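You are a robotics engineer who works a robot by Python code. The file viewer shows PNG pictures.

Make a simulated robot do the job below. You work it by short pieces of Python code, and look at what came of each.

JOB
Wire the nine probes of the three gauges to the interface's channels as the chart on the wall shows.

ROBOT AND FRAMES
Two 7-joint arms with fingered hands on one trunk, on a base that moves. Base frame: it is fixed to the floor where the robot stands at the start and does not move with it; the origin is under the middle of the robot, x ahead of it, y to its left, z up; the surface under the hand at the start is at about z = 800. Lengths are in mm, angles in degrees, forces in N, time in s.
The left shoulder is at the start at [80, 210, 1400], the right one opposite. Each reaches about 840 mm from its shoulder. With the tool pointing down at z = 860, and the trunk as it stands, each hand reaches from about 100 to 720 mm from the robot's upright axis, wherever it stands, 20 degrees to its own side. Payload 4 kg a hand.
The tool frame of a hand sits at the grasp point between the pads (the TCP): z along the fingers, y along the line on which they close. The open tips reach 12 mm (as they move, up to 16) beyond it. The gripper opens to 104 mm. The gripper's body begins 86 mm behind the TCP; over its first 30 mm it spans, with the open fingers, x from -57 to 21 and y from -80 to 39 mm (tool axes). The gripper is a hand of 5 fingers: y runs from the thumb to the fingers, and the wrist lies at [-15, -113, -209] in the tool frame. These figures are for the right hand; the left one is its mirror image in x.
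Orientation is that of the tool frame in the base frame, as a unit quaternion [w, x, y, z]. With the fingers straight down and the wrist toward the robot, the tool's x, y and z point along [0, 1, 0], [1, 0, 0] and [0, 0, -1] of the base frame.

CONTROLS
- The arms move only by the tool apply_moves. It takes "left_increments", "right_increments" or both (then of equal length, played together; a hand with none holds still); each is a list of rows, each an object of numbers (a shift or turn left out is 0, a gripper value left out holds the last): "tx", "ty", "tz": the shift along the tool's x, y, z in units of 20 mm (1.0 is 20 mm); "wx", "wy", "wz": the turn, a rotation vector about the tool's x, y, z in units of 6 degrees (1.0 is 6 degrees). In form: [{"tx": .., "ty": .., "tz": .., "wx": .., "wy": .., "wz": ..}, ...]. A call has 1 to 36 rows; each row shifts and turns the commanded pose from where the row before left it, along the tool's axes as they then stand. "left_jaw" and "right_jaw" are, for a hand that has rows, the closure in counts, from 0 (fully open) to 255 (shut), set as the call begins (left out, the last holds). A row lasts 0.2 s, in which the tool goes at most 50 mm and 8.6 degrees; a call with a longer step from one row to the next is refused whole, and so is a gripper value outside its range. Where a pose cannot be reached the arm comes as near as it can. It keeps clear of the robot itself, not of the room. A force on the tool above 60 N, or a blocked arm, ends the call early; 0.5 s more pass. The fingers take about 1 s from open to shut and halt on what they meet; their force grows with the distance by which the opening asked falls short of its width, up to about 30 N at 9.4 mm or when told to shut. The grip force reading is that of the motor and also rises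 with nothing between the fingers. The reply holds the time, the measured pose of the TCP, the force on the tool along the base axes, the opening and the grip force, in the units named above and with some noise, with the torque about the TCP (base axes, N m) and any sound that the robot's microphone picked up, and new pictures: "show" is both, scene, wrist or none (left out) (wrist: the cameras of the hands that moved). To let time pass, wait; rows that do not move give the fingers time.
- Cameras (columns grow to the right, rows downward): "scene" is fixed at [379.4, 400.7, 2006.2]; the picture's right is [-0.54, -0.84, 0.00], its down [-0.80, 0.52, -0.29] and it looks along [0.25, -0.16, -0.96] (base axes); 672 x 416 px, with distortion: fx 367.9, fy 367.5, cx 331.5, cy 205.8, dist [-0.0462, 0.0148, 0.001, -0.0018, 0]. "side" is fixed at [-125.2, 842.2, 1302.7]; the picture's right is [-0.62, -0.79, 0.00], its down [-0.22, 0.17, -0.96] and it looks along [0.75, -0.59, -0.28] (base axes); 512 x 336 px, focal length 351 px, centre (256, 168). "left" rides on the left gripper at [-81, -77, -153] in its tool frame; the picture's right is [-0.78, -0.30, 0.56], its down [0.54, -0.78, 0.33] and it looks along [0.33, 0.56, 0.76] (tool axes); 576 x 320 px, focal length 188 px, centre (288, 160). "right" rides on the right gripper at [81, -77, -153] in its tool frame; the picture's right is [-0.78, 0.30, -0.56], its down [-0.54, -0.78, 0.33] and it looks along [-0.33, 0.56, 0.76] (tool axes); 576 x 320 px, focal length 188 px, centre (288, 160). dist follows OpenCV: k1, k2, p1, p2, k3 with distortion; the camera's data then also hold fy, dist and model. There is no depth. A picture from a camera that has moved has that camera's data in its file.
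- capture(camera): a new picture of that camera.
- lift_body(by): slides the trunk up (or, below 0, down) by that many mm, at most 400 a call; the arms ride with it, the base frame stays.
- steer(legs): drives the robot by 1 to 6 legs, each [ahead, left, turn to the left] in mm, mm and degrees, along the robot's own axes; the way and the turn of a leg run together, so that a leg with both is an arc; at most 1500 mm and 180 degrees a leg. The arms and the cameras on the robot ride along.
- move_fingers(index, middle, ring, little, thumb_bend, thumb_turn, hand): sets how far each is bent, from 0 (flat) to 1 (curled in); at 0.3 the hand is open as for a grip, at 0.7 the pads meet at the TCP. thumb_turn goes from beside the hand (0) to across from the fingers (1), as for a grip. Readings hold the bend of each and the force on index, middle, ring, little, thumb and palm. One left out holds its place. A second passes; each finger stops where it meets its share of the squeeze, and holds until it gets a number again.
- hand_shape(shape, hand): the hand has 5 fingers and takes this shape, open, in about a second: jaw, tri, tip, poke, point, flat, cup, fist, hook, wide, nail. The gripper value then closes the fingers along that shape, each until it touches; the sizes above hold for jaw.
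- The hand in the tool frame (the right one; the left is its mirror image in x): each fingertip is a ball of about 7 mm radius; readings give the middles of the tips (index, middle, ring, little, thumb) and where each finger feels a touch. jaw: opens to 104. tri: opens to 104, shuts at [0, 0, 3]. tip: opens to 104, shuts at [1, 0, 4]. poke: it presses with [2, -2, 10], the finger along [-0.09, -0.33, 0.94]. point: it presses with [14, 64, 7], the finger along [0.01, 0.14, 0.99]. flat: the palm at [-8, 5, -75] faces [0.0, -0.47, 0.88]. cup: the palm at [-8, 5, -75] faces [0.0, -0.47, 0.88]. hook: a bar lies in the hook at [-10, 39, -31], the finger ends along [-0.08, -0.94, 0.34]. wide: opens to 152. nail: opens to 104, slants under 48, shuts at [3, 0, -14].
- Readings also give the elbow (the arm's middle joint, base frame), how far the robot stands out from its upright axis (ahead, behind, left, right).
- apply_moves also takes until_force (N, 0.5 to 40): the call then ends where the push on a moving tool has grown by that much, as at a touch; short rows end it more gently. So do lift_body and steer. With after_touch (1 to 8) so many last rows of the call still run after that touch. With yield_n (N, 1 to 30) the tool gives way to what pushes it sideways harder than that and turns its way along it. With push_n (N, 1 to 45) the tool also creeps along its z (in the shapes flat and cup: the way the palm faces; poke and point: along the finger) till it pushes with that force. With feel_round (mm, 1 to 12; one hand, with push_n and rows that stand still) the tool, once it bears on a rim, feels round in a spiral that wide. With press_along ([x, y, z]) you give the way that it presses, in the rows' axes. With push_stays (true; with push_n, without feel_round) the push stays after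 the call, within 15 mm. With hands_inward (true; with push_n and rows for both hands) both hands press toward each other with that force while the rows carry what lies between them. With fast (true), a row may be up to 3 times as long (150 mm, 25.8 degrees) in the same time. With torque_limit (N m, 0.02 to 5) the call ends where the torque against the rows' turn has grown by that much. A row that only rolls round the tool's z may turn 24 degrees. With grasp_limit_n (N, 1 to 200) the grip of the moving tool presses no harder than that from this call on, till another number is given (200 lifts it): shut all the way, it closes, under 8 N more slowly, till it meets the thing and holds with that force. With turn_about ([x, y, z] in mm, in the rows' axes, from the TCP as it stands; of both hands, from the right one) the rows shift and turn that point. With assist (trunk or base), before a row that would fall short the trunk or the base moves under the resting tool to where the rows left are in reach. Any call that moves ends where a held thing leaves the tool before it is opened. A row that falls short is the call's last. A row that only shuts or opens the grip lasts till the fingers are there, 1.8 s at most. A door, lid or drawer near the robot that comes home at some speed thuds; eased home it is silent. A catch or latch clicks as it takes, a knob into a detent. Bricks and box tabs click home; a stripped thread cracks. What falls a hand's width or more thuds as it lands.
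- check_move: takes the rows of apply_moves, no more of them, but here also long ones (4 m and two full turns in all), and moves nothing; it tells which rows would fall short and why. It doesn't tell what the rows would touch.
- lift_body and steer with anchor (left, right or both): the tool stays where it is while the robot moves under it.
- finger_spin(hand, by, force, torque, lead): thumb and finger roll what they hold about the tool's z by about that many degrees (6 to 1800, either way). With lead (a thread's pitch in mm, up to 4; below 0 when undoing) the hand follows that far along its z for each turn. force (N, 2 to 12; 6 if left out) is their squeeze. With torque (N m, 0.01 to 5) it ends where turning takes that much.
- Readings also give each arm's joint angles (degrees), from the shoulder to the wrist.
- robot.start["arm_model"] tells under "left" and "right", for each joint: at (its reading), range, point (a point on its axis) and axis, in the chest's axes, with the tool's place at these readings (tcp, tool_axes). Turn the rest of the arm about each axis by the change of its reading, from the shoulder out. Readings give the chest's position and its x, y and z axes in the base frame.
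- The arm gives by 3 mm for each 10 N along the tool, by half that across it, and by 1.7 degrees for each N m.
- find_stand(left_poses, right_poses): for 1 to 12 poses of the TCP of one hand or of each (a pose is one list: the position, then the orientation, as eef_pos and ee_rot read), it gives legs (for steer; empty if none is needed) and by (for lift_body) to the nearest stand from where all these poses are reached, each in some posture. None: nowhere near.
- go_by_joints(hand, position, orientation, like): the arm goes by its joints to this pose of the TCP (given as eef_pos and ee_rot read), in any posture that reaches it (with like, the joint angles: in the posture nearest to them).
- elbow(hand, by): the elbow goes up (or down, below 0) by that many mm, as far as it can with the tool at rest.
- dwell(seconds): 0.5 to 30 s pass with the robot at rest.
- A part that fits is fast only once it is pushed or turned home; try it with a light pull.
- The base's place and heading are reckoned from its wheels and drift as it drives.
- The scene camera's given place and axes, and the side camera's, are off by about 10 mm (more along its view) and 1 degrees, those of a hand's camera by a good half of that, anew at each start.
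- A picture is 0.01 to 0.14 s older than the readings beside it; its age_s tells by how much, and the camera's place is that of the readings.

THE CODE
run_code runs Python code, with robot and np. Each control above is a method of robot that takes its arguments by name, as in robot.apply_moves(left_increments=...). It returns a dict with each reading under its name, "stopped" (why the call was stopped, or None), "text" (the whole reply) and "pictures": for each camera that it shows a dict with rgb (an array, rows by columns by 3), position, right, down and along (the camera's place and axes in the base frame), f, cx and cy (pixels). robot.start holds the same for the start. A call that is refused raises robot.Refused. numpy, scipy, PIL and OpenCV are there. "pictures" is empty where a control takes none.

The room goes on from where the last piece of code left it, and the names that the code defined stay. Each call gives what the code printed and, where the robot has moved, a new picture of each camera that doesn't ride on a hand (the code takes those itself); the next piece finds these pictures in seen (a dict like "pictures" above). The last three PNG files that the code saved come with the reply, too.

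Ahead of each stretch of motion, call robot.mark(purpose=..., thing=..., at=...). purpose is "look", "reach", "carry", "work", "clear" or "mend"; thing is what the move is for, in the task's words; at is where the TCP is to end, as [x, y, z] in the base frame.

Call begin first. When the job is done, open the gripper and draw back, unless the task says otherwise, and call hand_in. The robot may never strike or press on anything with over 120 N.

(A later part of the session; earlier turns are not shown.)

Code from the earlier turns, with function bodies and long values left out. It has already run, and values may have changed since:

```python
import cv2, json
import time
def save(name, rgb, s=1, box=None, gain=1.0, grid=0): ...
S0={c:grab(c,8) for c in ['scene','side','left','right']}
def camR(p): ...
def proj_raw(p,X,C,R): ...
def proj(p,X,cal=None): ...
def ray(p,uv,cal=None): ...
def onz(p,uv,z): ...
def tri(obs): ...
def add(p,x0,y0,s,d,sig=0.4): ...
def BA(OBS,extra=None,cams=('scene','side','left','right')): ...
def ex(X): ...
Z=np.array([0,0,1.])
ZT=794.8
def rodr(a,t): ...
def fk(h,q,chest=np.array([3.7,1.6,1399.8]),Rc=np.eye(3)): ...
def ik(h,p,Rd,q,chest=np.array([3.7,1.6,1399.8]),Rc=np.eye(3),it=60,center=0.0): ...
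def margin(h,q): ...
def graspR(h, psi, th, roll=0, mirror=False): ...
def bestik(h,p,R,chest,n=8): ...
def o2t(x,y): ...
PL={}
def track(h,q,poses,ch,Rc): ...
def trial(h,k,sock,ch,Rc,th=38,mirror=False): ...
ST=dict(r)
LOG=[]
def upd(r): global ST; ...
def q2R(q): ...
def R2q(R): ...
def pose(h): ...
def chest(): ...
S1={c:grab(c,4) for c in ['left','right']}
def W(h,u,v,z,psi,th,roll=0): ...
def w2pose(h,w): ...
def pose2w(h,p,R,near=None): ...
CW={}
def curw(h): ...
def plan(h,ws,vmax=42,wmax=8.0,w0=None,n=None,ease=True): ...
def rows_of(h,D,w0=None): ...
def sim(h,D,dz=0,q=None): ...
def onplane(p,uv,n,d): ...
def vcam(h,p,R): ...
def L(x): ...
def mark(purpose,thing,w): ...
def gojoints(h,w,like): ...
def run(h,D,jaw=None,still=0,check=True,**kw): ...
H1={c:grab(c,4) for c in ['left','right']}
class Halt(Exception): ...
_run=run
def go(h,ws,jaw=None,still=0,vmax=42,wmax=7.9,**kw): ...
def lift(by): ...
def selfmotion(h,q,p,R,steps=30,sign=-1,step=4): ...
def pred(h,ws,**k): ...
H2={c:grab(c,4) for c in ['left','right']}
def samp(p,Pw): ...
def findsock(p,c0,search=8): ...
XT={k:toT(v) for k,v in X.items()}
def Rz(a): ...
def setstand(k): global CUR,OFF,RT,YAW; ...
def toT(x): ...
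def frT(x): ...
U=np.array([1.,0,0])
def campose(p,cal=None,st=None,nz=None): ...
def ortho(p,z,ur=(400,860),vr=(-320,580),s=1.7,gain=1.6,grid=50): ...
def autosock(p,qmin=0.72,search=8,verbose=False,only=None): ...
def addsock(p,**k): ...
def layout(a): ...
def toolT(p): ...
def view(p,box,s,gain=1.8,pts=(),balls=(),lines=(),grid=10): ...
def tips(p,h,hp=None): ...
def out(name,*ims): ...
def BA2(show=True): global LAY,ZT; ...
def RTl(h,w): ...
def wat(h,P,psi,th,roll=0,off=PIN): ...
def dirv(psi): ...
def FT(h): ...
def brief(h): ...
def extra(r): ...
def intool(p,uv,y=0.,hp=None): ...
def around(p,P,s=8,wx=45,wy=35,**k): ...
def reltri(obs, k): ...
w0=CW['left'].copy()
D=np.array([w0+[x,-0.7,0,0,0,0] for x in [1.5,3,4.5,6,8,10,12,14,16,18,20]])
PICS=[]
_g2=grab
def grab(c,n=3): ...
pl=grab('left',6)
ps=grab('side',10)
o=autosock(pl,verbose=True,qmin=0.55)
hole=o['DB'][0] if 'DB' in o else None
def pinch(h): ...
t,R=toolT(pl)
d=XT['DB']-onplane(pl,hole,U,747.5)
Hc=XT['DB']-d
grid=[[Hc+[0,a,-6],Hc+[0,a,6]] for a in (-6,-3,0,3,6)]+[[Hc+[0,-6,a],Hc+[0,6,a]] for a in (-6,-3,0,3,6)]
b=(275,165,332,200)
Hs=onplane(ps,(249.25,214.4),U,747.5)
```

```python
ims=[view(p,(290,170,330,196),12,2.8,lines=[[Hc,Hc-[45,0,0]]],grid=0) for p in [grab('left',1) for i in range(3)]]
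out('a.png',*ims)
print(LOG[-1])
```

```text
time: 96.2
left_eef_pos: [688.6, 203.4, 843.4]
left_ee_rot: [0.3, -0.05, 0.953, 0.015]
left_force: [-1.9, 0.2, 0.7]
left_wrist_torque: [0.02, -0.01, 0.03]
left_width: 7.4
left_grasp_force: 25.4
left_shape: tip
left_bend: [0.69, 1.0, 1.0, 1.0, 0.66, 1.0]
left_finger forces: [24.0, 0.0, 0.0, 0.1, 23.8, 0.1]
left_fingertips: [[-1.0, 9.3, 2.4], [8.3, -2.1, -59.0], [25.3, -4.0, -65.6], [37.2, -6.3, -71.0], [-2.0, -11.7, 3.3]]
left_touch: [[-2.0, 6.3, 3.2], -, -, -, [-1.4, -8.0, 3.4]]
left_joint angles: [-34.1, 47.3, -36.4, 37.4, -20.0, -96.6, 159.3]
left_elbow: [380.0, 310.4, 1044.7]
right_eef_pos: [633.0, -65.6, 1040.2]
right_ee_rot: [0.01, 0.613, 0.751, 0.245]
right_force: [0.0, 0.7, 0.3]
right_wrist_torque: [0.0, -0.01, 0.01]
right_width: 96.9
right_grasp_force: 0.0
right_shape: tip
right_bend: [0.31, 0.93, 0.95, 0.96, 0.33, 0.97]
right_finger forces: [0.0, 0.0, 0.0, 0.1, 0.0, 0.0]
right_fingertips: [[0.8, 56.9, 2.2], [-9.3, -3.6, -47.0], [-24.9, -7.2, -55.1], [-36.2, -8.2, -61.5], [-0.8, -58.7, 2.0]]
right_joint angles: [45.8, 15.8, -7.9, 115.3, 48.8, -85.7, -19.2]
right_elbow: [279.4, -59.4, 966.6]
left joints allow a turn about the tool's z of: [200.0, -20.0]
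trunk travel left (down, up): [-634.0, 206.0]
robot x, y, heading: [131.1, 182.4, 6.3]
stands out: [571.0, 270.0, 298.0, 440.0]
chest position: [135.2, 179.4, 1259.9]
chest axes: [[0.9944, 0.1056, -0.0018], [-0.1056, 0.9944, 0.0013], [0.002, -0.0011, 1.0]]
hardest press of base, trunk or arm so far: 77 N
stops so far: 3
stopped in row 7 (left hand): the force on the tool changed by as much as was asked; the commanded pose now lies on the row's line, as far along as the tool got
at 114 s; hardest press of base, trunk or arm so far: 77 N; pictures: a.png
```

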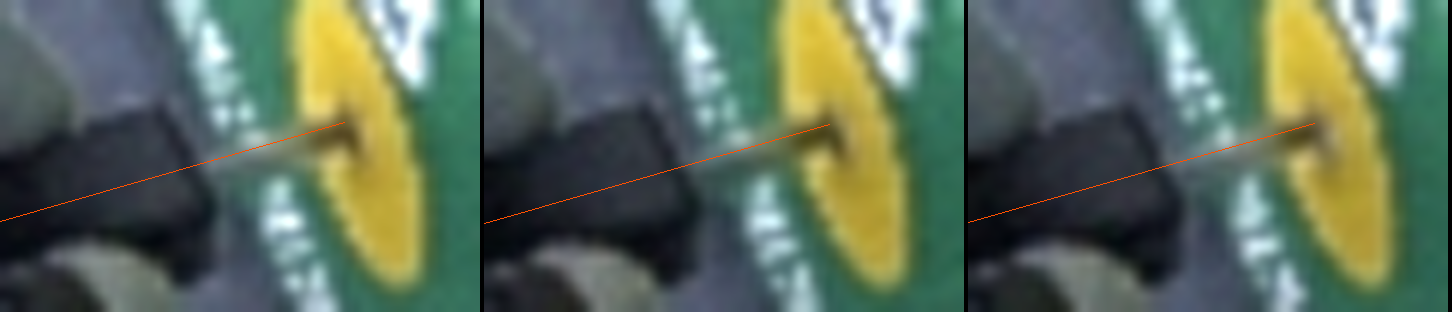

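```python
def feel(h,n=12,rad=4,rows=3):
    w0=curw(h); ax=RTl(h,w0).T@U
    r=upd(robot.apply_moves(**{h+'_increments':[dict(tx=0.)]*rows},push_n=n,feel_round=rad,press_along=[float(a) for a in ax])); extra(r)
    CW[h]=curw(h); print('travel',CW[h]-w0,'F',FT(h),'gf',ST[h+'_grasp_force'],'touch',ST.get(h+'_touch'),'t',ST['time']); return r
r=feel('left',12,4)
pl=grab('left',2)
out('a.png',around(pl,XT['DB']-[12,0,0],12,32,24,gain=2.6))
```

```text
> the left tool went since the first touch: [5.2, -0.1, 1.2]
   > stopped in row 3 (left hand): it sank and bears again, or is held from two sides; the commanded pose is now the measured one
travel [10.9 -0.7  1.4  0.1 -1.   0.3] F [-4.5 -0.2  1.9] gf 29.9 touch [[-0.5, 6.2, 4.1], None, None, None, [-1.2, -6.0, 2.9]] t 120.4
at 122 s; hardest press of base, trunk or arm so far: 77 N; pictures: scene, side, a.png
```

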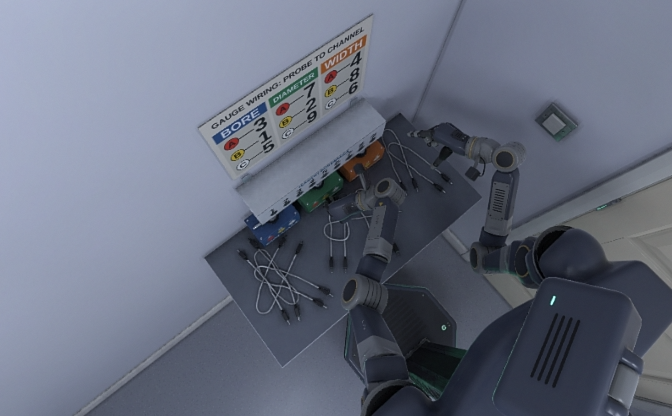

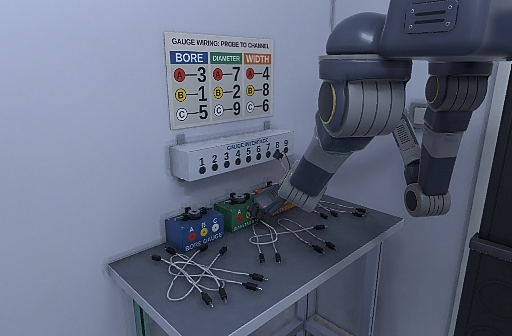

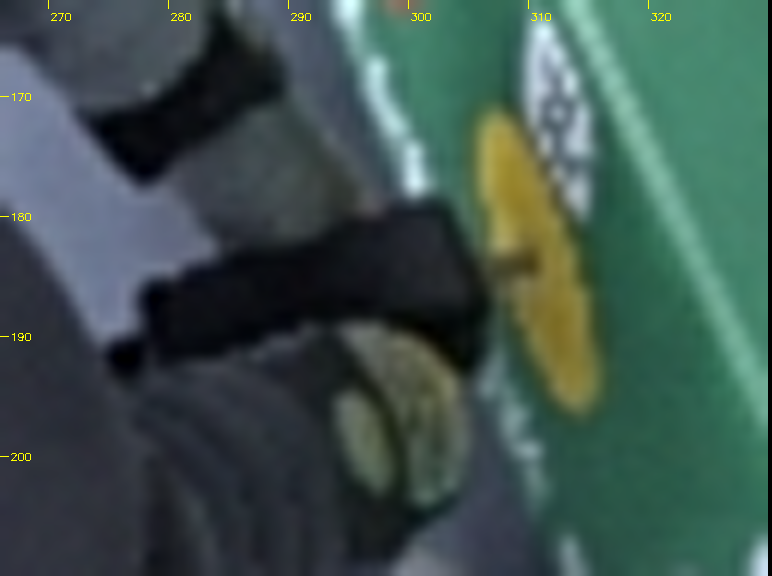

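```python
w0=curw('left'); CW['left']=w0.copy()
D=np.array([w0+[x,0,0,0,0,0] for x in np.arange(1.5,16,1.5)])
r=_run('left',D,until_force=18)
print('travel',curw('left')-w0,ST['left_touch'],ST['left_finger forces'])
pl=grab('left',2)
out('a.png',around(pl,XT['DB']-[12,0,0],12,32,24,gain=2.6))
```

```text
> heard: snap
left w [734.9 127.8 847.    0.2  33.5   0. ] dcmd [-7.3  0.1  2.2  0.2 -0.4 -0.2] F [-18.1  -1.2   3.5] wid 6.6 gf 30.3 q [-35  52 -35  29 -18 -93 158] elb [ 432  253 1062] cz 1259.5
travel [ 7.7  0.1  2.2  0.2 -0.4 -0.2] [[-0.9, 7.1, 4.2], None, None, None, [2.1, -5.8, 2.2]] [29.5, 0.1, 0.1, 0.0, 31.4, 0.0]
at 128 s; hardest press of base, trunk or arm so far: 77 N; pictures: scene, side, a.png
```

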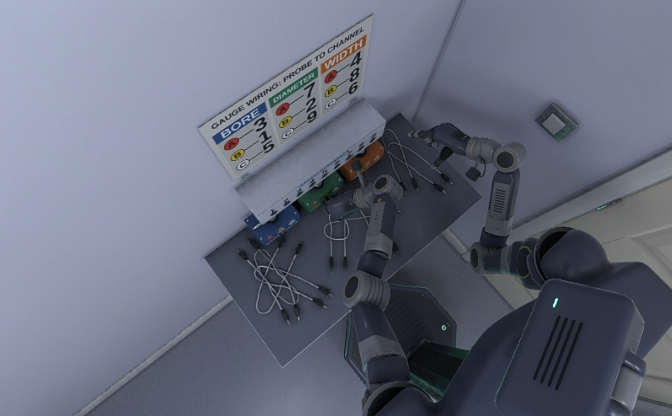

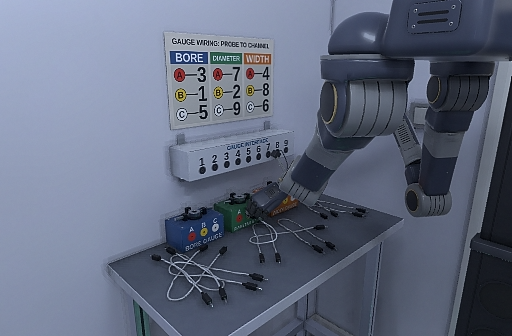

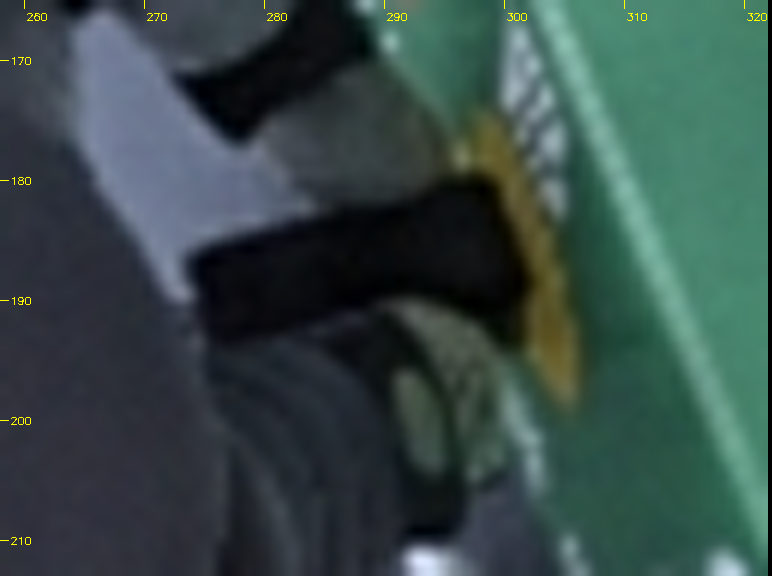

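```python
w0=CW['left'].copy()
D=np.array([w0+[x,0,0,0,0,0] for x in [-5,-9,-11,-12]])
r=_run('left',D,still=2)
print(ST['left_touch'],ST['left_finger forces'])
pl=grab('left',2)
out('a.png',around(pl,XT['DB']-[12,0,0],12,32,24,gain=2.6))
```

```text
left w [734.2 128.3 846.6   0.1  34.3  -0.1] dcmd [ 4.   0.7  1.8  0.   0.3 -0.3] F [ 3.1 -1.6  2.4] wid 6.6 gf 29.7 q [-35  50 -35  32 -20 -94 158] elb [ 430  257 1056] cz 1260.0
[[-0.7, 6.8, 3.7], None, None, None, [0.8, -6.0, 1.8]] [27.8, 0.0, 0.0, 0.0, 29.3, 0.0]
at 133 s; hardest press of base, trunk or arm so far: 77 N; pictures: scene, side, a.png
```

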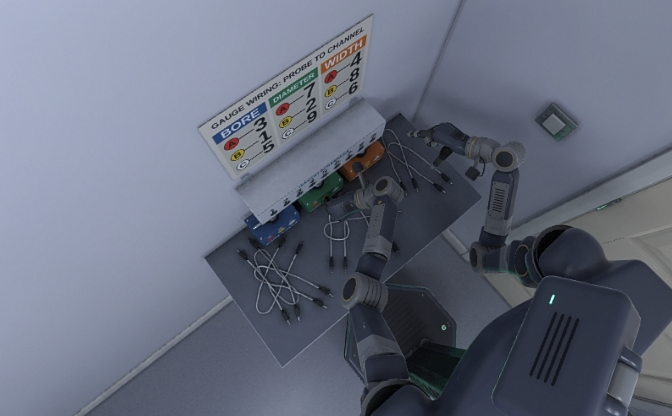

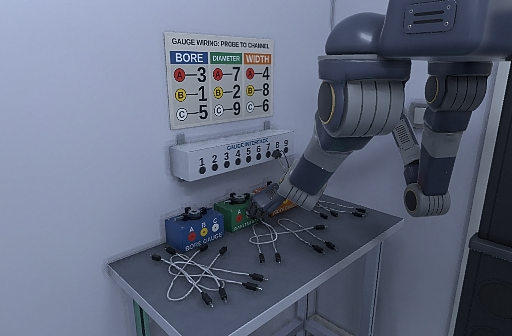

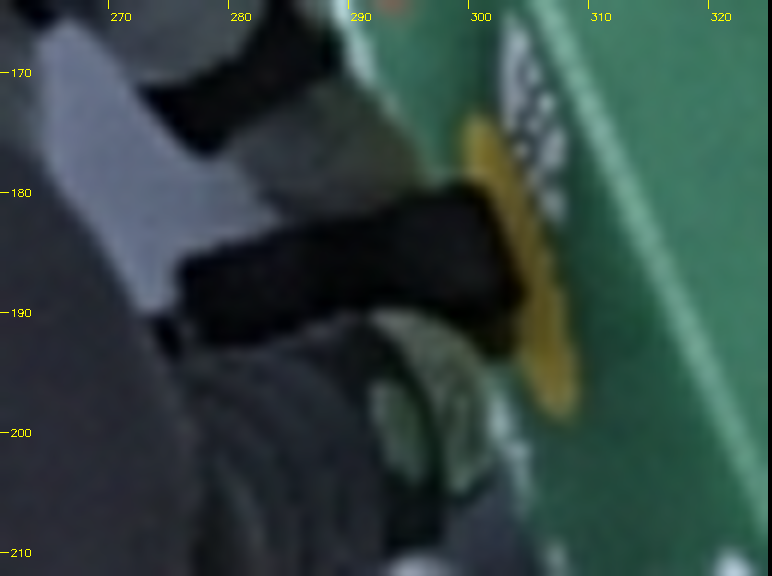

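```python
a=ortho(S1['right'],803,(480,800),(290,530),3.2,2.0); b=ortho(S0['right'],803,(480,800),(290,530),3.2,2.0)
out('a.png',a,b)
```

```text
at 133 s; hardest press of base, trunk or arm so far: 77 N; pictures: a.png
```

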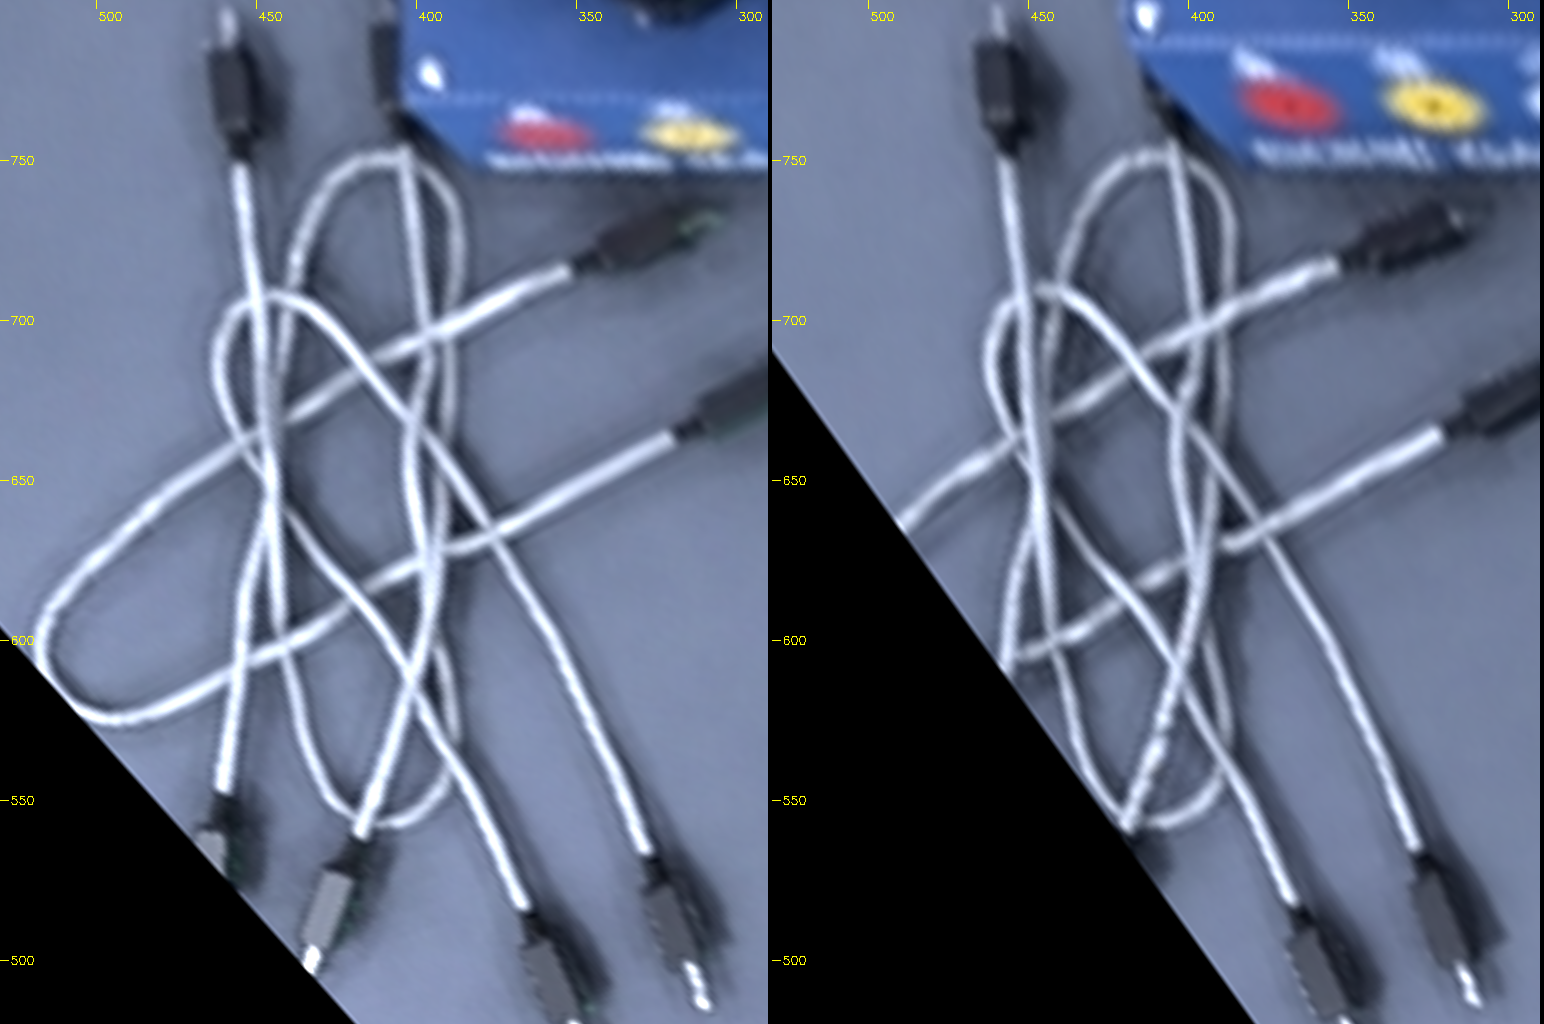

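```python
DIM=dict(L=26.,Wd=11.,H=14.,pin=14.5,rel=11.)
def plugpts(c,psi,pitch=0,roll=0,dim=DIM):
    a=dirv(psi)*np.cos(np.radians(pitch))+Z*np.sin(np.radians(pitch)); l=dirv(psi+90); n=np.cross(a,l)
    l,n=l*np.cos(np.radians(roll))+n*np.sin(np.radians(roll)),n*np.cos(np.radians(roll))-l*np.sin(np.radians(roll))
    box=np.array([c+a*i*dim['L']/2+l*j*dim['Wd']/2+n*k*dim['H']/2 for i in(-1,1) for j in(-1,1) for k in(-1,1)])
    t=np.linspace(0,6.283,9)[:-1]; ring=np.outer(np.cos(t),l)+np.outer(np.sin(t),n)
    cyl=lambda s0,r0,s1,r1:np.vstack([c+a*s0+ring*r0,c+a*s1+ring*r1])
    h=dim['L']/2
    return dict(box=box,rel=cyl(-h,4.0,-h-dim['rel'],3.0),pin=cyl(h,1.75,h+dim['pin'],1.6),cab=cyl(-h-dim['rel'],2.2,-h-dim['rel']-9,2.2),tip=c+a*(h+dim['pin']),exit=c-a*(h+dim['rel']),a=a)
def masks(p,parts,box,ss=4):
    x0,y0,x1,y1=box; C,R=campose(p); o={}
    for k in ['box','rel','pin','cab']:
        m=np.zeros(((y1-y0)*ss,(x1-x0)*ss),np.uint8); q=((proj_raw(p,parts[k],C,R)-[x0,y0])*ss-0.5)*16
        cv2.fillConvexPoly(m,cv2.convexHull(q.astype(np.int32)),255,cv2.LINE_AA,4)
        o[k]=cv2.GaussianBlur(cv2.resize(m,(x1-x0,y1-y0),interpolation=cv2.INTER_AREA).astype(np.float32)/255,(0,0),0.55)
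    return o
HM={'left':np.array([(0,180),(80,183),(165,135),(215,106),(238,110),(250,125),(270,135),(284,155),(295,170),(291,180),(279,180),(276,195),(283,200),(303,197),(310,207),(305,222),(280,230),(268,241),(250,240),(213,214),(195,275),(158,300),(155,320),(0,320)])}
HM['right']=np.stack([576-HM['left'][:,0],HM['left'][:,1]],1)+[2,4]
def fitplug(p,c,psi,rad=6,dpsi=12,z=None,mask=True,dim=DIM,freez=False):
    z=ZT+dim['H']/2+0.3 if z is None else z; c=np.array([c[0],c[1],z]); H_,W_=p['rgb'].shape[:2]
    q=proj(p,np.vstack([c+dirv(psi)*a+dirv(psi+90)*b+Z*k for a in(-34-rad,32+rad) for b in(-13-rad,13+rad) for k in(-7,7)]))
    box=(max(0,int(q[:,0].min())),max(0,int(q[:,1].min())),min(W_,int(q[:,0].max())+1),min(H_,int(q[:,1].max())+1))
    I=p['rgb'][box[1]:box[3],box[0]:box[2]].mean(2); ok=np.ones((H_,W_),np.uint8)
    if mask and p['name'] in HM: cv2.fillPoly(ok,[HM[p['name']].astype(np.int32)],0)
    ok=ok[box[1]:box[3],box[0]:box[2]]>0; bg=np.median(I[ok]); J=I/bg
    dark=np.clip((0.78-J)/0.3,0,1); bright=np.clip((J-1.05)/0.6,0,1)
    def cost(v):
        m=masks(p,plugpts(np.array([v[0],v[1],v[3] if freez else z]),v[2],dim=dim),box); b=np.maximum(m['box'],m['rel'])
        return float((((b-dark)**2-dark**2+0.7*((m['cab']*(1-b)-bright)**2-bright**2)-1.2*m['pin']*(1-b)*bright)*ok).sum())
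    st=max(2.,rad/4); best=min(((cost([c[0]+a,c[1]+b,psi+e,z]),[c[0]+a,c[1]+b,psi+e,z]) for a in np.arange(-rad,rad+.1,st) for b in np.arange(-rad,rad+.1,st) for e in np.linspace(-dpsi,dpsi,3 if dpsi<15 else 7)),key=lambda x:x[0])
    from scipy.optimize import minimize
    v=np.array(best[1][:4 if freez else 3]); s=minimize(cost,v,method='Nelder-Mead',options=dict(initial_simplex=np.vstack([v,v+np.diag([1.5,1.5,5,2][:len(v)])]),xatol=.05,fatol=.01))
    cc=np.array([s.x[0],s.x[1],s.x[3] if freez else z]); m=masks(p,plugpts(cc,s.x[2],dim=dim),box); b=np.maximum(m['box'],m['rel'])
    return cc,float(s.x[2]),dict(score=round(-s.fun/max(1,(b**2*ok).sum()),2),vis=round(float((b*ok).sum()/max(1,b.sum())),2))
def wire(c,psi,pitch=0,roll=0):
    P=plugpts(c,psi,pitch,roll); b=P['box']
    return [[b[1],b[3],b[7],b[5],b[1]],[b[0],b[2],b[6],b[4],b[0]],[c+P['a']*13,P['tip']],[c-P['a']*13,P['exit']]]
t=time.time(); ims=[]
for p,k in [(H2['left'],'M2a'),(H2['left'],'M2b'),(H2['left'],'M3a'),(H2['right'],'M3a'),(H1['left'],'M2b'),(S1['right'],'L2b'),(S1['right'],'L2a'),(S1['right'],'L3a'),(S1['left'],'L3a')]:
    c,psi,i=fitplug(p,PL[k][0]+[4,-3],PL[k][1],rad=8,mask=p['stand']>1); print(k,c,round(psi,1),i); ims.append(around(p,c,6,25,20,lines=wire(c,psi),grid=0,gain=2.2))
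print(time.time()-t)
out('a.png',np.vstack([np.hstack(ims[:4]),np.hstack(ims[4:8])]))
```

```text
M2a [491.7  95.6 806.8] 168.0 {'score': np.float64(1.16), 'vis': 1.0}
M2b [478.9  53.5 806.8] 164.1 {'score': np.float64(1.17), 'vis': 1.0}
M3a [571.6 -22.8 806.8] -121.7 {'score': np.float64(0.96), 'vis': 1.0}
M3a [574.8 -25.8 806.8] -112.5 {'score': np.float64(0.94), 'vis': 1.0}
M2b [478.6  52.8 806.8] 163.7 {'score': np.float64(1.23), 'vis': 1.0}
L2b [674.8 296.9 806.8] -62.3 {'score': np.float64(0.96), 'vis': 1.0}
L2a [725.4 326.9 806.8] -67.1 {'score': np.float64(1.02), 'vis': 1.0}
L3a [517.2 313.5 806.8] -146.1 {'score': np.float64(0.99), 'vis': 1.0}
L3a [512.5 318.3 806.8] -159.6 {'score': np.float64(1.27), 'vis': 1.0}
3.7112643718719482
at 133 s; hardest press of base, trunk or arm so far: 77 N; pictures: a.png
```

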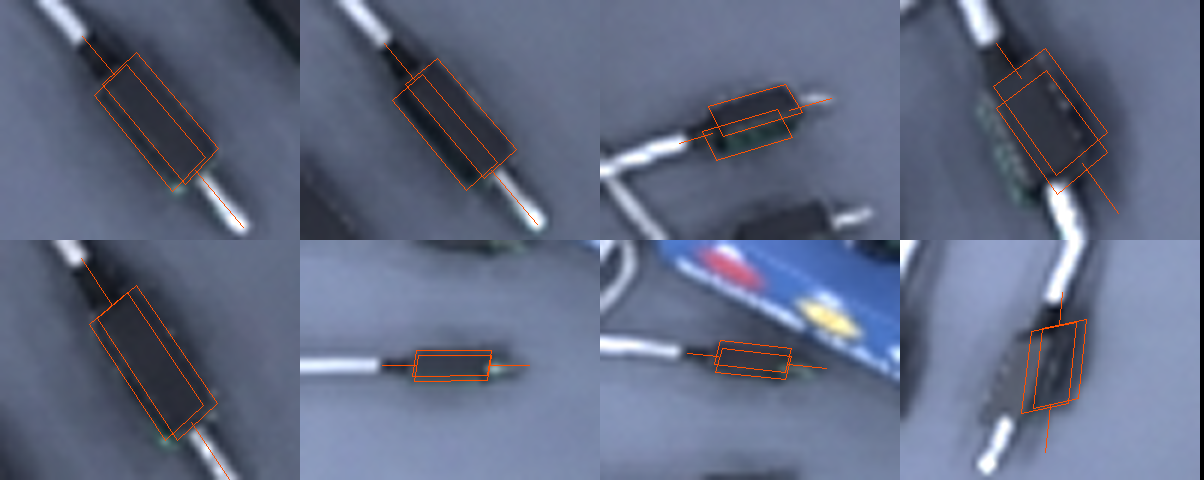

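```python
def fitplug(p,c,psi,rad=6,dpsi=12,z=None,mask=True,dim=DIM,freez=False):
    z=ZT+dim['H']/2+0.5 if z is None else z; c=np.array([c[0],c[1],z]); H_,W_=p['rgb'].shape[:2]
    q=proj(p,np.vstack([c+dirv(psi)*a+dirv(psi+90)*b+Z*k for a in(-34-rad,32+rad) for b in(-13-rad,13+rad) for k in(-7,7)]))
    box=(max(0,int(q[:,0].min())),max(0,int(q[:,1].min())),min(W_,int(q[:,0].max())+1),min(H_,int(q[:,1].max())+1))
    I=p['rgb'][box[1]:box[3],box[0]:box[2]].mean(2); ok=np.ones((H_,W_),np.uint8)
    if mask and p['name'] in HM: cv2.fillPoly(ok,[HM[p['name']].astype(np.int32)],0)
    ok=ok[box[1]:box[3],box[0]:box[2]]>0; bg=np.median(I[ok]); J=I/bg
    dark=np.clip((0.80-J)/0.25,0,1); bright=np.clip((J-1.0)/0.6,0,1)
    Jc=cv2.GaussianBlur(np.clip(J,0,1.1).astype(np.float32),(0,0),0.6); gy,gx=np.gradient(Jc)
    def cost(v):
        m=masks(p,plugpts(np.array([v[0],v[1],v[3] if freez else z]),v[2],dim=dim),box); b=np.maximum(m['box'],m['rel']); by,bx=np.gradient(b)
        return float(((0.7*((b-dark)**2-dark**2)+8*(bx*gx+by*gy)+1.5*((m['cab']*(1-b)-bright)**2-bright**2)-3*m['pin']*(1-b)*bright)*ok).sum())
    st=max(2.,rad/4); best=min(((cost([c[0]+a,c[1]+b,psi+e,z]),[c[0]+a,c[1]+b,psi+e,z]) for a in np.arange(-rad,rad+.1,st) for b in np.arange(-rad,rad+.1,st) for e in np.linspace(-dpsi,dpsi,3 if dpsi<15 else 7)),key=lambda x:x[0])
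    from scipy.optimize import minimize
    v=np.array(best[1][:4 if freez else 3]); s=minimize(cost,v,method='Nelder-Mead',options=dict(initial_simplex=np.vstack([v,v+np.diag([1.5,1.5,5,2][:len(v)])]),xatol=.05,fatol=.01))
    cc=np.array([s.x[0],s.x[1],s.x[3] if freez else z]); m=masks(p,plugpts(cc,s.x[2],dim=dim),box); b=np.maximum(m['box'],m['rel'])
    return cc,float(s.x[2]),dict(score=round(float(-s.fun/max(1,(b**2*ok).sum())),2),vis=round(float((b*ok).sum()/max(1,b.sum())),2))
for p,k in [(H2['right'],'M3a'),(S1['right'],'L3a'),(S1['right'],'L2b'),(S1['left'],'L2b')]: print(k,fitplug(p,PL[k][0],PL[k][1],rad=8,mask=p['stand']>1))
OPEN=192
def release(h,thing):
    mark('clear',thing,curw(h)+[-20,0,30,0,0,0])
    r=upd(robot.apply_moves(**{h+'_increments':[dict(tx=0.)]*2,h+'_jaw':OPEN})); extra(r); CW[h]=curw(h); print('released',ST[h+'_width'],FT(h),ST.get(h+'_touch') if h+'_touch' in r else None)
release('left','plug in DIAMETER B')
c=np.array([674.8,297.5,ZT+9.5]); psi=-64
wg=wat('left',c-dirv(psi)*2,psi,35); wh=wg+[0,0,38,0,0,0]
w0=CW['left']; ws=[w0+[-14,0,22,0,0,0],W('l',690,200,895,-22,35),W('l',674,290,875,-58,35),wh]
mark('reach','plug of the lead for BORE C',wg)
pred('left',ws); go('left',ws)
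pl=grab('left'); c,psi,i=fitplug(pl,c,psi); print(c,psi,i)
pr=grab('right')
out('a.png',around(pl,c,5,90,60,lines=wire(c,psi),gain=2.2,grid=20),around(pr,XT['DB']-[60,0,20],4,70,75,gain=2.2,grid=20))
```

```text
M3a (array([572. , -23.8, 807. ]), -121.95890555000895, {'score': 1.05, 'vis': 1.0})
L3a (array([515.1, 312.6, 807. ]), -144.956945784391, {'score': 1.08, 'vis': 1.0})
L2b (array([674.3, 297.5, 807. ]), -62.71408544712594, {'score': 1.48, 'vis': 1.0})
L2b (array([674.4, 296.5, 807. ]), -65.02353341955711, {'score': 1.55, 'vis': 1.0})
released 25.0 [ 0.5  0.3 -0.7] None
 pred left n 10 q [ 12.6  -0.9 -12.7  97.   11.4 -48.1  34.2] err 0.0 minmargin 14 elb [216.9 370.5 960.9] elb vmin 262 elb zmin 960 wrist [ 513.1  370.4 1012.8]
left w [668.9 300.7 847.8 -64.1  34.8  -0.1] dcmd [-4.1 -0.5 -2.2 -0.1 -0.2 -0.1] F [-0.5  0.3  0. ] wid 24.9 gf 0.2 q [ 30  -2 -30  98  11 -48  34] elb [211 368 960] cz 1259.9
[673.2 297.4 807. ] -63.58261558922487 {'score': 1.5, 'vis': 0.35}
at 145 s; hardest press of base, trunk or arm so far: 77 N; pictures: scene, side, a.png
```

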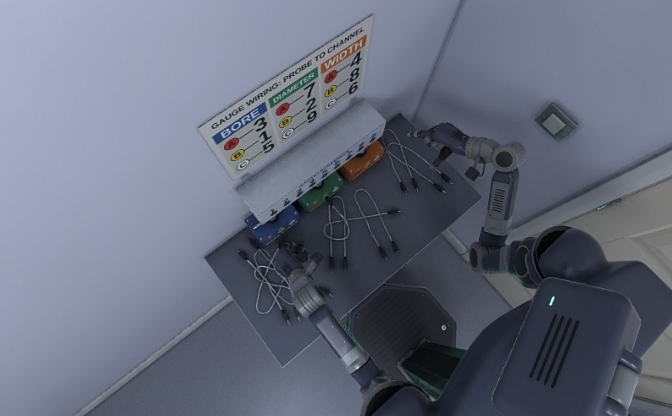

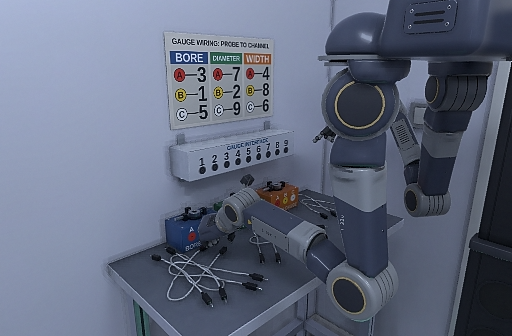

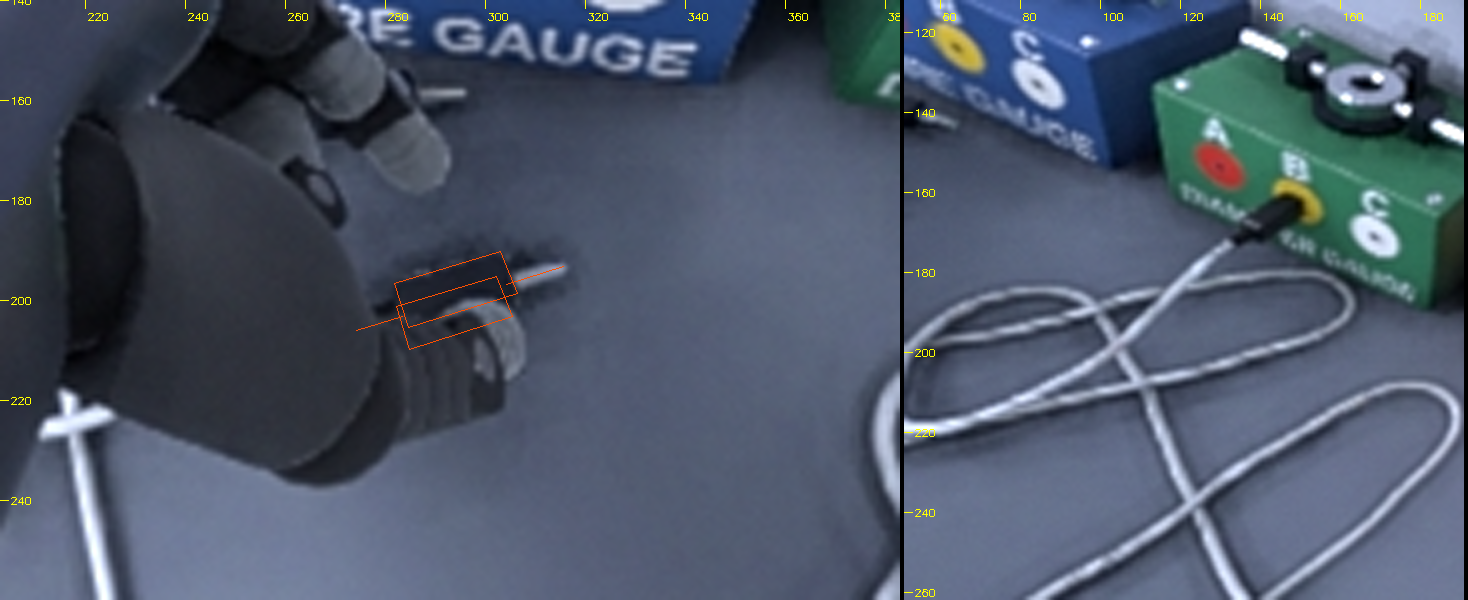

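```python
def resync(h,tol=1.3):
    w=curw(h); d=w-CW[h]
    if np.linalg.norm(d[:3])>tol or np.abs(d[3:]).max()>0.8: CW[h]=w
def take(h,c,psi,th,thing,back=2,roll=0,dz=2.2,psih=None):
    resync(h); psih=psi if psih is None else psih
    psih+=360*np.round((CW[h][3]-psih)/360)
    wg=wat(h,np.array([c[0],c[1],c[2]+dz])-dirv(psi)*back,psih,th,roll); w0=CW[h]
    mark('reach',thing,wg)
    a=wg+[0,0,16,0,0,0]; a[:2]+=0.06*(w0[:2]-wg[:2])
    D=np.array([(w0+a)/2+np.concatenate([0.12*(a[:2]-w0[:2]),[0,0,0,0]]),a,wg+[0,0,8,0,0,0],wg+[0,0,3,0,0,0],wg])
    r=_run(h,D,until_force=4)
    if r['stopped']:
        print('touch at',curw(h)-wg)
        if curw(h)[2]-wg[2]>3.5: raise Halt('early touch')
    r=upd(robot.apply_moves(**{h+'_increments':[dict(tx=0.)]*3,h+'_jaw':255})); extra(r)
    print('grip',ST[h+'_width'],ST[h+'_finger forces'],r.get(h+'_touch'),FT(h))
    if ST[h+'_width']<4.5 or min(ST[h+'_finger forces'][0],ST[h+'_finger forces'][4])<5: raise Halt('no grip')
    t,R=pose(h); P=toT(t+R@pinch(h)); G[h]=dict(th=curw(h)[4],dz=P[2]-c[2],roll=roll,dpsi=(psi-psih+180)%360-180); print(G[h],'pinch along',(P-c)@dirv(psi))
G={}
def pinch(h):
    tc=ST[h+'_touch']; f=ST[h+'_fingertips']
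    return 0.5*(np.array(tc[0])+np.array(tc[4]))/2+0.5*(np.array(f[0])+np.array(f[4]))/2
def wpre_for(h,k,gap=10,roll=0):
    return wat(h,XT[k]+[-28-gap,0,1.5],-G[h]['dpsi'],G[h]['th'],roll,off=np.array([-2.5 if h=='left' else 2.5,-1.5,3.5]))
take('left',np.array([673.8,297.4,807]),-63.6,35,'plug of the lead for BORE C')
wpre=wpre_for('left','BC'); w0=CW['left']
mark('carry','plug of the lead for BORE C',wpre)
ws=[w0+[0,-1,18,2,0,0],W('l',682,277,850,-22,35),wpre]
pred('left',ws); go('left',ws,vmax=25)
def inhand(h,k,show=True,name='a.png',other=None):
    p=grab(h,2); t,R=toolT(p); P=t+R@pinch(h); z=P[2]-np.clip(G[h]['dz'],-1,3)
    psi0=curw(h)[3]+G[h]['dpsi']
    c,psi,i=fitheld(p,P+dirv(psi0)*1.0,psi0,z)
    tip=c+dirv(psi)*27.5
    o=autosock(p,only=[k],qmin=0.5); d=np.zeros(3)
    if k in o:
        s=onz(p,o[k][0],XT[k][2]); d=s-XT[k]; d[0]=0
    print('plug',c-XT[k],'psi',round(psi,1),i,'tip rel',tip-XT[k]-d,'socket seen off',d if k in o else None,'pinch rel',P-XT[k]-d)
    if show:
        im=[around(p,XT[k]+[-22,0,0],10,38,26,lines=wire(c,psi)+[[XT[k]+d,XT[k]+d-[8,0,0]]],gain=2.6,grid=10),around(p,XT[k]+[-22,0,0],7,38,26,gain=2.6,grid=0)]
        out(name,*im)
    return tip-XT[k]-d,psi,c
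def fitheld(p,c,psi,z):
    from scipy.optimize import minimize
    c=np.array([c[0],c[1],z]); q=proj(p,c)[0]; box=(int(q[0])-34,int(q[1])-22,int(q[0])+34,int(q[1])+22)
    I=p['rgb'][box[1]:box[3],box[0]:box[2]].mean(2); m0=masks(p,plugpts(c,psi),box)
    lo=np.percentile(I[m0['box']>0.9],50); J=np.clip(np.log(np.maximum(I,1)/lo+0.15)/0.7,0.15,1.2)
    ok=np.ones(I.shape,np.float32); t,R=toolT(p); h=p['name']
    th=proj(p,t+R@np.array(ST[h+'_fingertips'][4]))[0]; s=1 if h=='left' else -1
    poly=np.array([th+[s*a,b] for a,b in [(-40,-30),(-24,-12),(-17,-2),(-8,-4),(-3,-6),(4,-5),(7,0),(7,40),(-40,40)]])-box[:2]
    cv2.fillPoly(ok,[poly.astype(np.int32)],0)
    gy,gx=np.gradient(cv2.GaussianBlur(J.astype(np.float32),(0,0),0.6)); dark=np.clip(1.25-J*1.25,0,1)
    def cost(v):
        m=masks(p,plugpts(np.array([v[0],v[1],z]),v[2]),box); b=np.maximum(m['box'],m['rel']); by,bx=np.gradient(b)
        return float(((0.3*((b-dark)**2-dark**2)+8*(bx*gx+by*gy))*ok).sum())+0.1*((v[:2]-c[:2])@dirv(psi+90))**2
    best=min(((cost([c[0]+a,c[1]+b,psi+e]),[c[0]+a,c[1]+b,psi+e]) for a in(-4,-2,0,2,4) for b in(-3,-1,1,3) for e in(-10,-5,0,5,10)),key=lambda x:x[0])
    v=np.array(best[1]); s=minimize(cost,v,method='Nelder-Mead',options=dict(initial_simplex=np.vstack([v,v+np.diag([1,1,3])]),xatol=.05,fatol=.01))
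    return np.array([s.x[0],s.x[1],z]),float(s.x[2]),round(float(s.fun))
e,psi,c=inhand('left','BC')
```

```text
left w [673.7 299.9 812.8 -63.5  35.3  -0. ] dcmd [ 1.8 -1.2  0.6  0.1  0.3 -0. ] F [-0.5  0.5  1. ] wid 25.0 gf 0.0 q [ 30  -2 -30  91  12 -41  32] elb [211 368 960] cz 1259.9
grip 9.3 [12.3, 0.0, 0.1, 0.0, 12.3, 0.0] [[-1.3, 5.5, 3.9], None, None, None, [0.2, -6.9, 2.2]] [-0.4 -0.2 -0.8]
{'th': np.float64(35.202201810082144), 'dz': np.float64(2.86667580644837), 'roll': 0, 'dpsi': np.float64(0.0)} pinch along -0.8309246250597231
 pred left n 10 q [-11.9  25.8 -33.   69.2 -35.4 -94.6 142. ] err 0.0 minmargin 20 elb [355.1 360.4 983.1] elb vmin 360 elb zmin 960 wrist [ 572.7  154.5 1008.6]
left w [707.1 267.8 845.9  -0.1  34.8  -0.2] dcmd [ 1.5 -0.1 -0.5 -0.1 -0.4 -0.2] F [ 0.2 -0.1 -0.7] wid 8.5 gf 13.1 q [ -5  28 -46  70 -29 -98 145] elb [370 379 988] cz 1260.2
Traceback (most recent call last):
  File "code38", line 34, in inhand
    c,psi,i=fitheld(p,P+dirv(psi0)*1.0,psi0,z)
            ~~~~~~~^^^^^^^^^^^^^^^^^^^^^^^^^^^
  File "code38", line 57, in fitheld
    best=min(((cost([c[0]+a,c[1]+b,psi+e]),[c[0]+a,c[1]+b,psi+e]) for a in(-4,-2,0,2,4) for b in(-3,-1,1,3) for e in(-10,-5,0,5,10)),key=lambda x:x[0])
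  File "code38", line 57, in <genexpr>
    best=min(((cost([c[0]+a,c[1]+b,psi+e]),[c[0]+a,c[1]+b,psi+e]) for a in(-4,-2,0,2,4) for b in(-3,-1,1,3) for e in(-10,-5,0,5,10)),key=lambda x:x[0])
               ~~~~^^^^^^^^^^^^^^^^^^^^^^^
  File "code38", line 56, in cost
    return float(((0.3*((b-dark)**2-dark**2)+8*(bx*gx+by*gy))*ok).sum())+0.1*((v[:2]-c[:2])@dirv(psi+90))**2
                                                                              ~~~~~~~~~~~~~^~~~~~~~~~~~~
ValueError: matmul: Input operand 1 has a mismatch in its core dimension 0, with gufunc signature (n?,k),(k,m?)->(n?,m?) (size 3 is different from 2)
at 155 s; hardest press of base, trunk or arm so far: 77 N; pictures: scene, side
```

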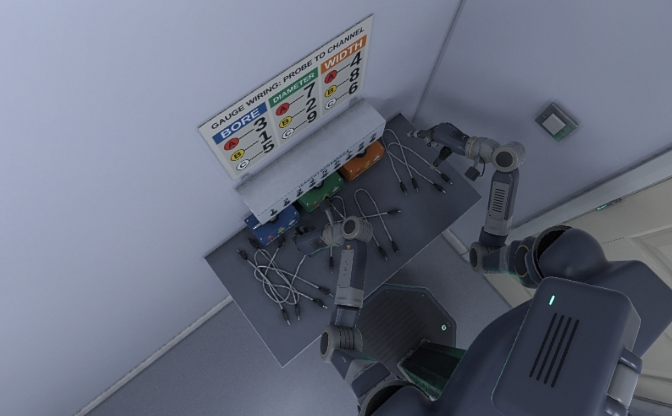

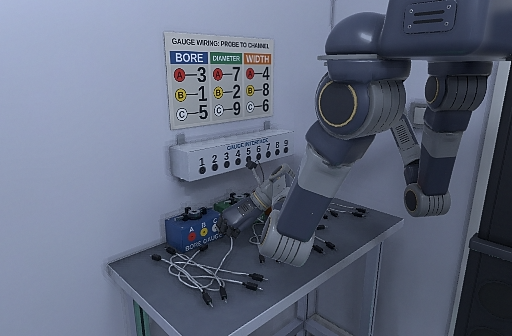

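```python
def fitheld(p,c,psi,z):
    from scipy.optimize import minimize
    c=np.array([c[0],c[1],z]); q=proj(p,c)[0]; box=(int(q[0])-34,int(q[1])-22,int(q[0])+34,int(q[1])+22)
    I=p['rgb'][box[1]:box[3],box[0]:box[2]].mean(2); m0=masks(p,plugpts(c,psi),box)
    lo=np.percentile(I[m0['box']>0.9],50); J=np.clip(np.log(np.maximum(I,1)/lo+0.15)/0.7,0.15,1.2)
    ok=np.ones(I.shape,np.float32); t,R=toolT(p); h=p['name']
    th=proj(p,t+R@np.array(ST[h+'_fingertips'][4]))[0]; s=1 if h=='left' else -1
    poly=np.array([th+[s*a,b] for a,b in [(-40,-30),(-24,-12),(-17,-2),(-8,-4),(-3,-6),(4,-5),(7,0),(7,40),(-40,40)]])-box[:2]
    cv2.fillPoly(ok,[poly.astype(np.int32)],0)
    gy,gx=np.gradient(cv2.GaussianBlur(J.astype(np.float32),(0,0),0.6)); dark=np.clip(1.25-J*1.25,0,1)
    def cost(v):
        m=masks(p,plugpts(np.array([v[0],v[1],z]),v[2]),box); b=np.maximum(m['box'],m['rel']); by,bx=np.gradient(b)
        return float(((0.3*((b-dark)**2-dark**2)+8*(bx*gx+by*gy))*ok).sum())+0.1*((v[:2]-c[:2])@dirv(psi+90)[:2])**2
    best=min(((cost([c[0]+a,c[1]+b,psi+e]),[c[0]+a,c[1]+b,psi+e]) for a in(-4,-2,0,2,4) for b in(-3,-1,1,3) for e in(-10,-5,0,5,10)),key=lambda x:x[0])
    v=np.array(best[1]); s=minimize(cost,v,method='Nelder-Mead',options=dict(initial_simplex=np.vstack([v,v+np.diag([1,1,3])]),xatol=.05,fatol=.01))
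    return np.array([s.x[0],s.x[1],z]),float(s.x[2]),round(float(s.fun))
e,psi,c=inhand('left','BC'); print(ST['left_touch'],ST['left_fingertips'])
```

```text
plug [-38.9  -1.6  -1.5] psi -2.9 -163 tip rel [-11.4  -0.9  -1.5] socket seen off [ 0. -2.  0.] pinch rel [-36.6   2.2   1.4]
[[-2.1, 5.8, 3.6], None, None, None, [-3.3, -7.4, 3.2]] [[-2.6, 9.9, 3.6], [9.2, -2.7, -58.7], [26.0, -4.0, -64.6], [37.6, -5.6, -71.3], [-2.6, -13.1, 2.1]]
at 157 s; hardest press of base, trunk or arm so far: 77 N; pictures: a.png
```

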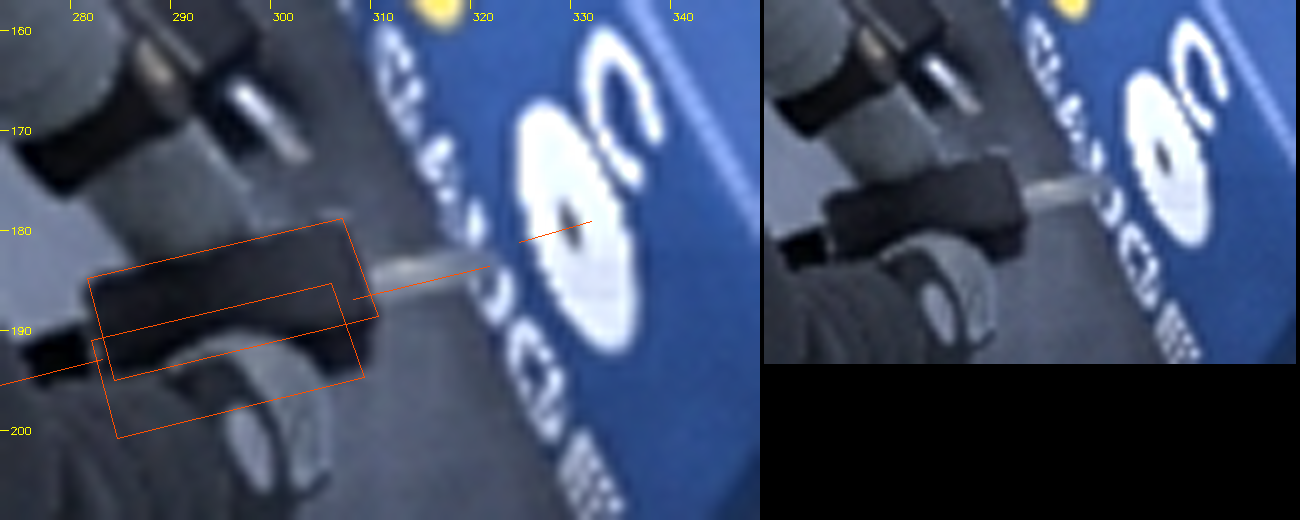

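```python
def align(h,k,e,psi,gap=2.5,thing=''):
    # e: tip relative to the hole; turn about the tip and bring it on the axis
    wm=curw(h); tipw=XT[k]+e; off=RTl(h,wm).T@(tipw-wm[:3])
    w1=wat(h,XT[k]+[-gap,0,0],wm[3]-psi,wm[4],wm[5],off=off); d=w1-wm
    mark('work',thing,w1+[gap+15,0,0,0,0,0])
    D=np.array([CW[h]+d*[0.45,0.85,0.85,0.85,0.85,0.85],CW[h]+d]); r=_run(h,D)
    if r['stopped']: raise Halt(r['stopped'])
def look(h,k,name='a.png'):
    p=grab(h,2); out(name,around(p,XT[k]+[-14,0,0],9,34,24,gain=2.6)); return p
align('left','BC',np.array([-10,-0.5,-1.5]),-3,thing='plug into BORE C')
r=feel('left',20,4)
look('left','BC');
```

```text
left w [713.8 266.2 848.7   3.   35.   -0.3] dcmd [ 0.9 -0.6  0.8  0.  -0.2 -0.3] F [-1.   1.  -0.2] wid 9.3 gf 13.5 q [ -7  31 -44  66 -27 -99 148] elb [384 371 995] cz 1258.6
   > the left tool went since the first touch: [17.0, 1.8, 0.1]
   > heard: snap
   > stopped in row 3 (left hand): it sank and bears again, or is held from two sides; the commanded pose is now the measured one
travel [19.2  1.1 -1.8  2.1 -2.2 -0.1] F [-6.9 -0.3 -0.2] gf 30.5 touch [[-0.8, 6.1, 2.6], None, None, None, [2.6, -6.3, 2.4]] t 164.7
at 166 s; hardest press of base, trunk or arm so far: 77 N; pictures: scene, side, a.png
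```

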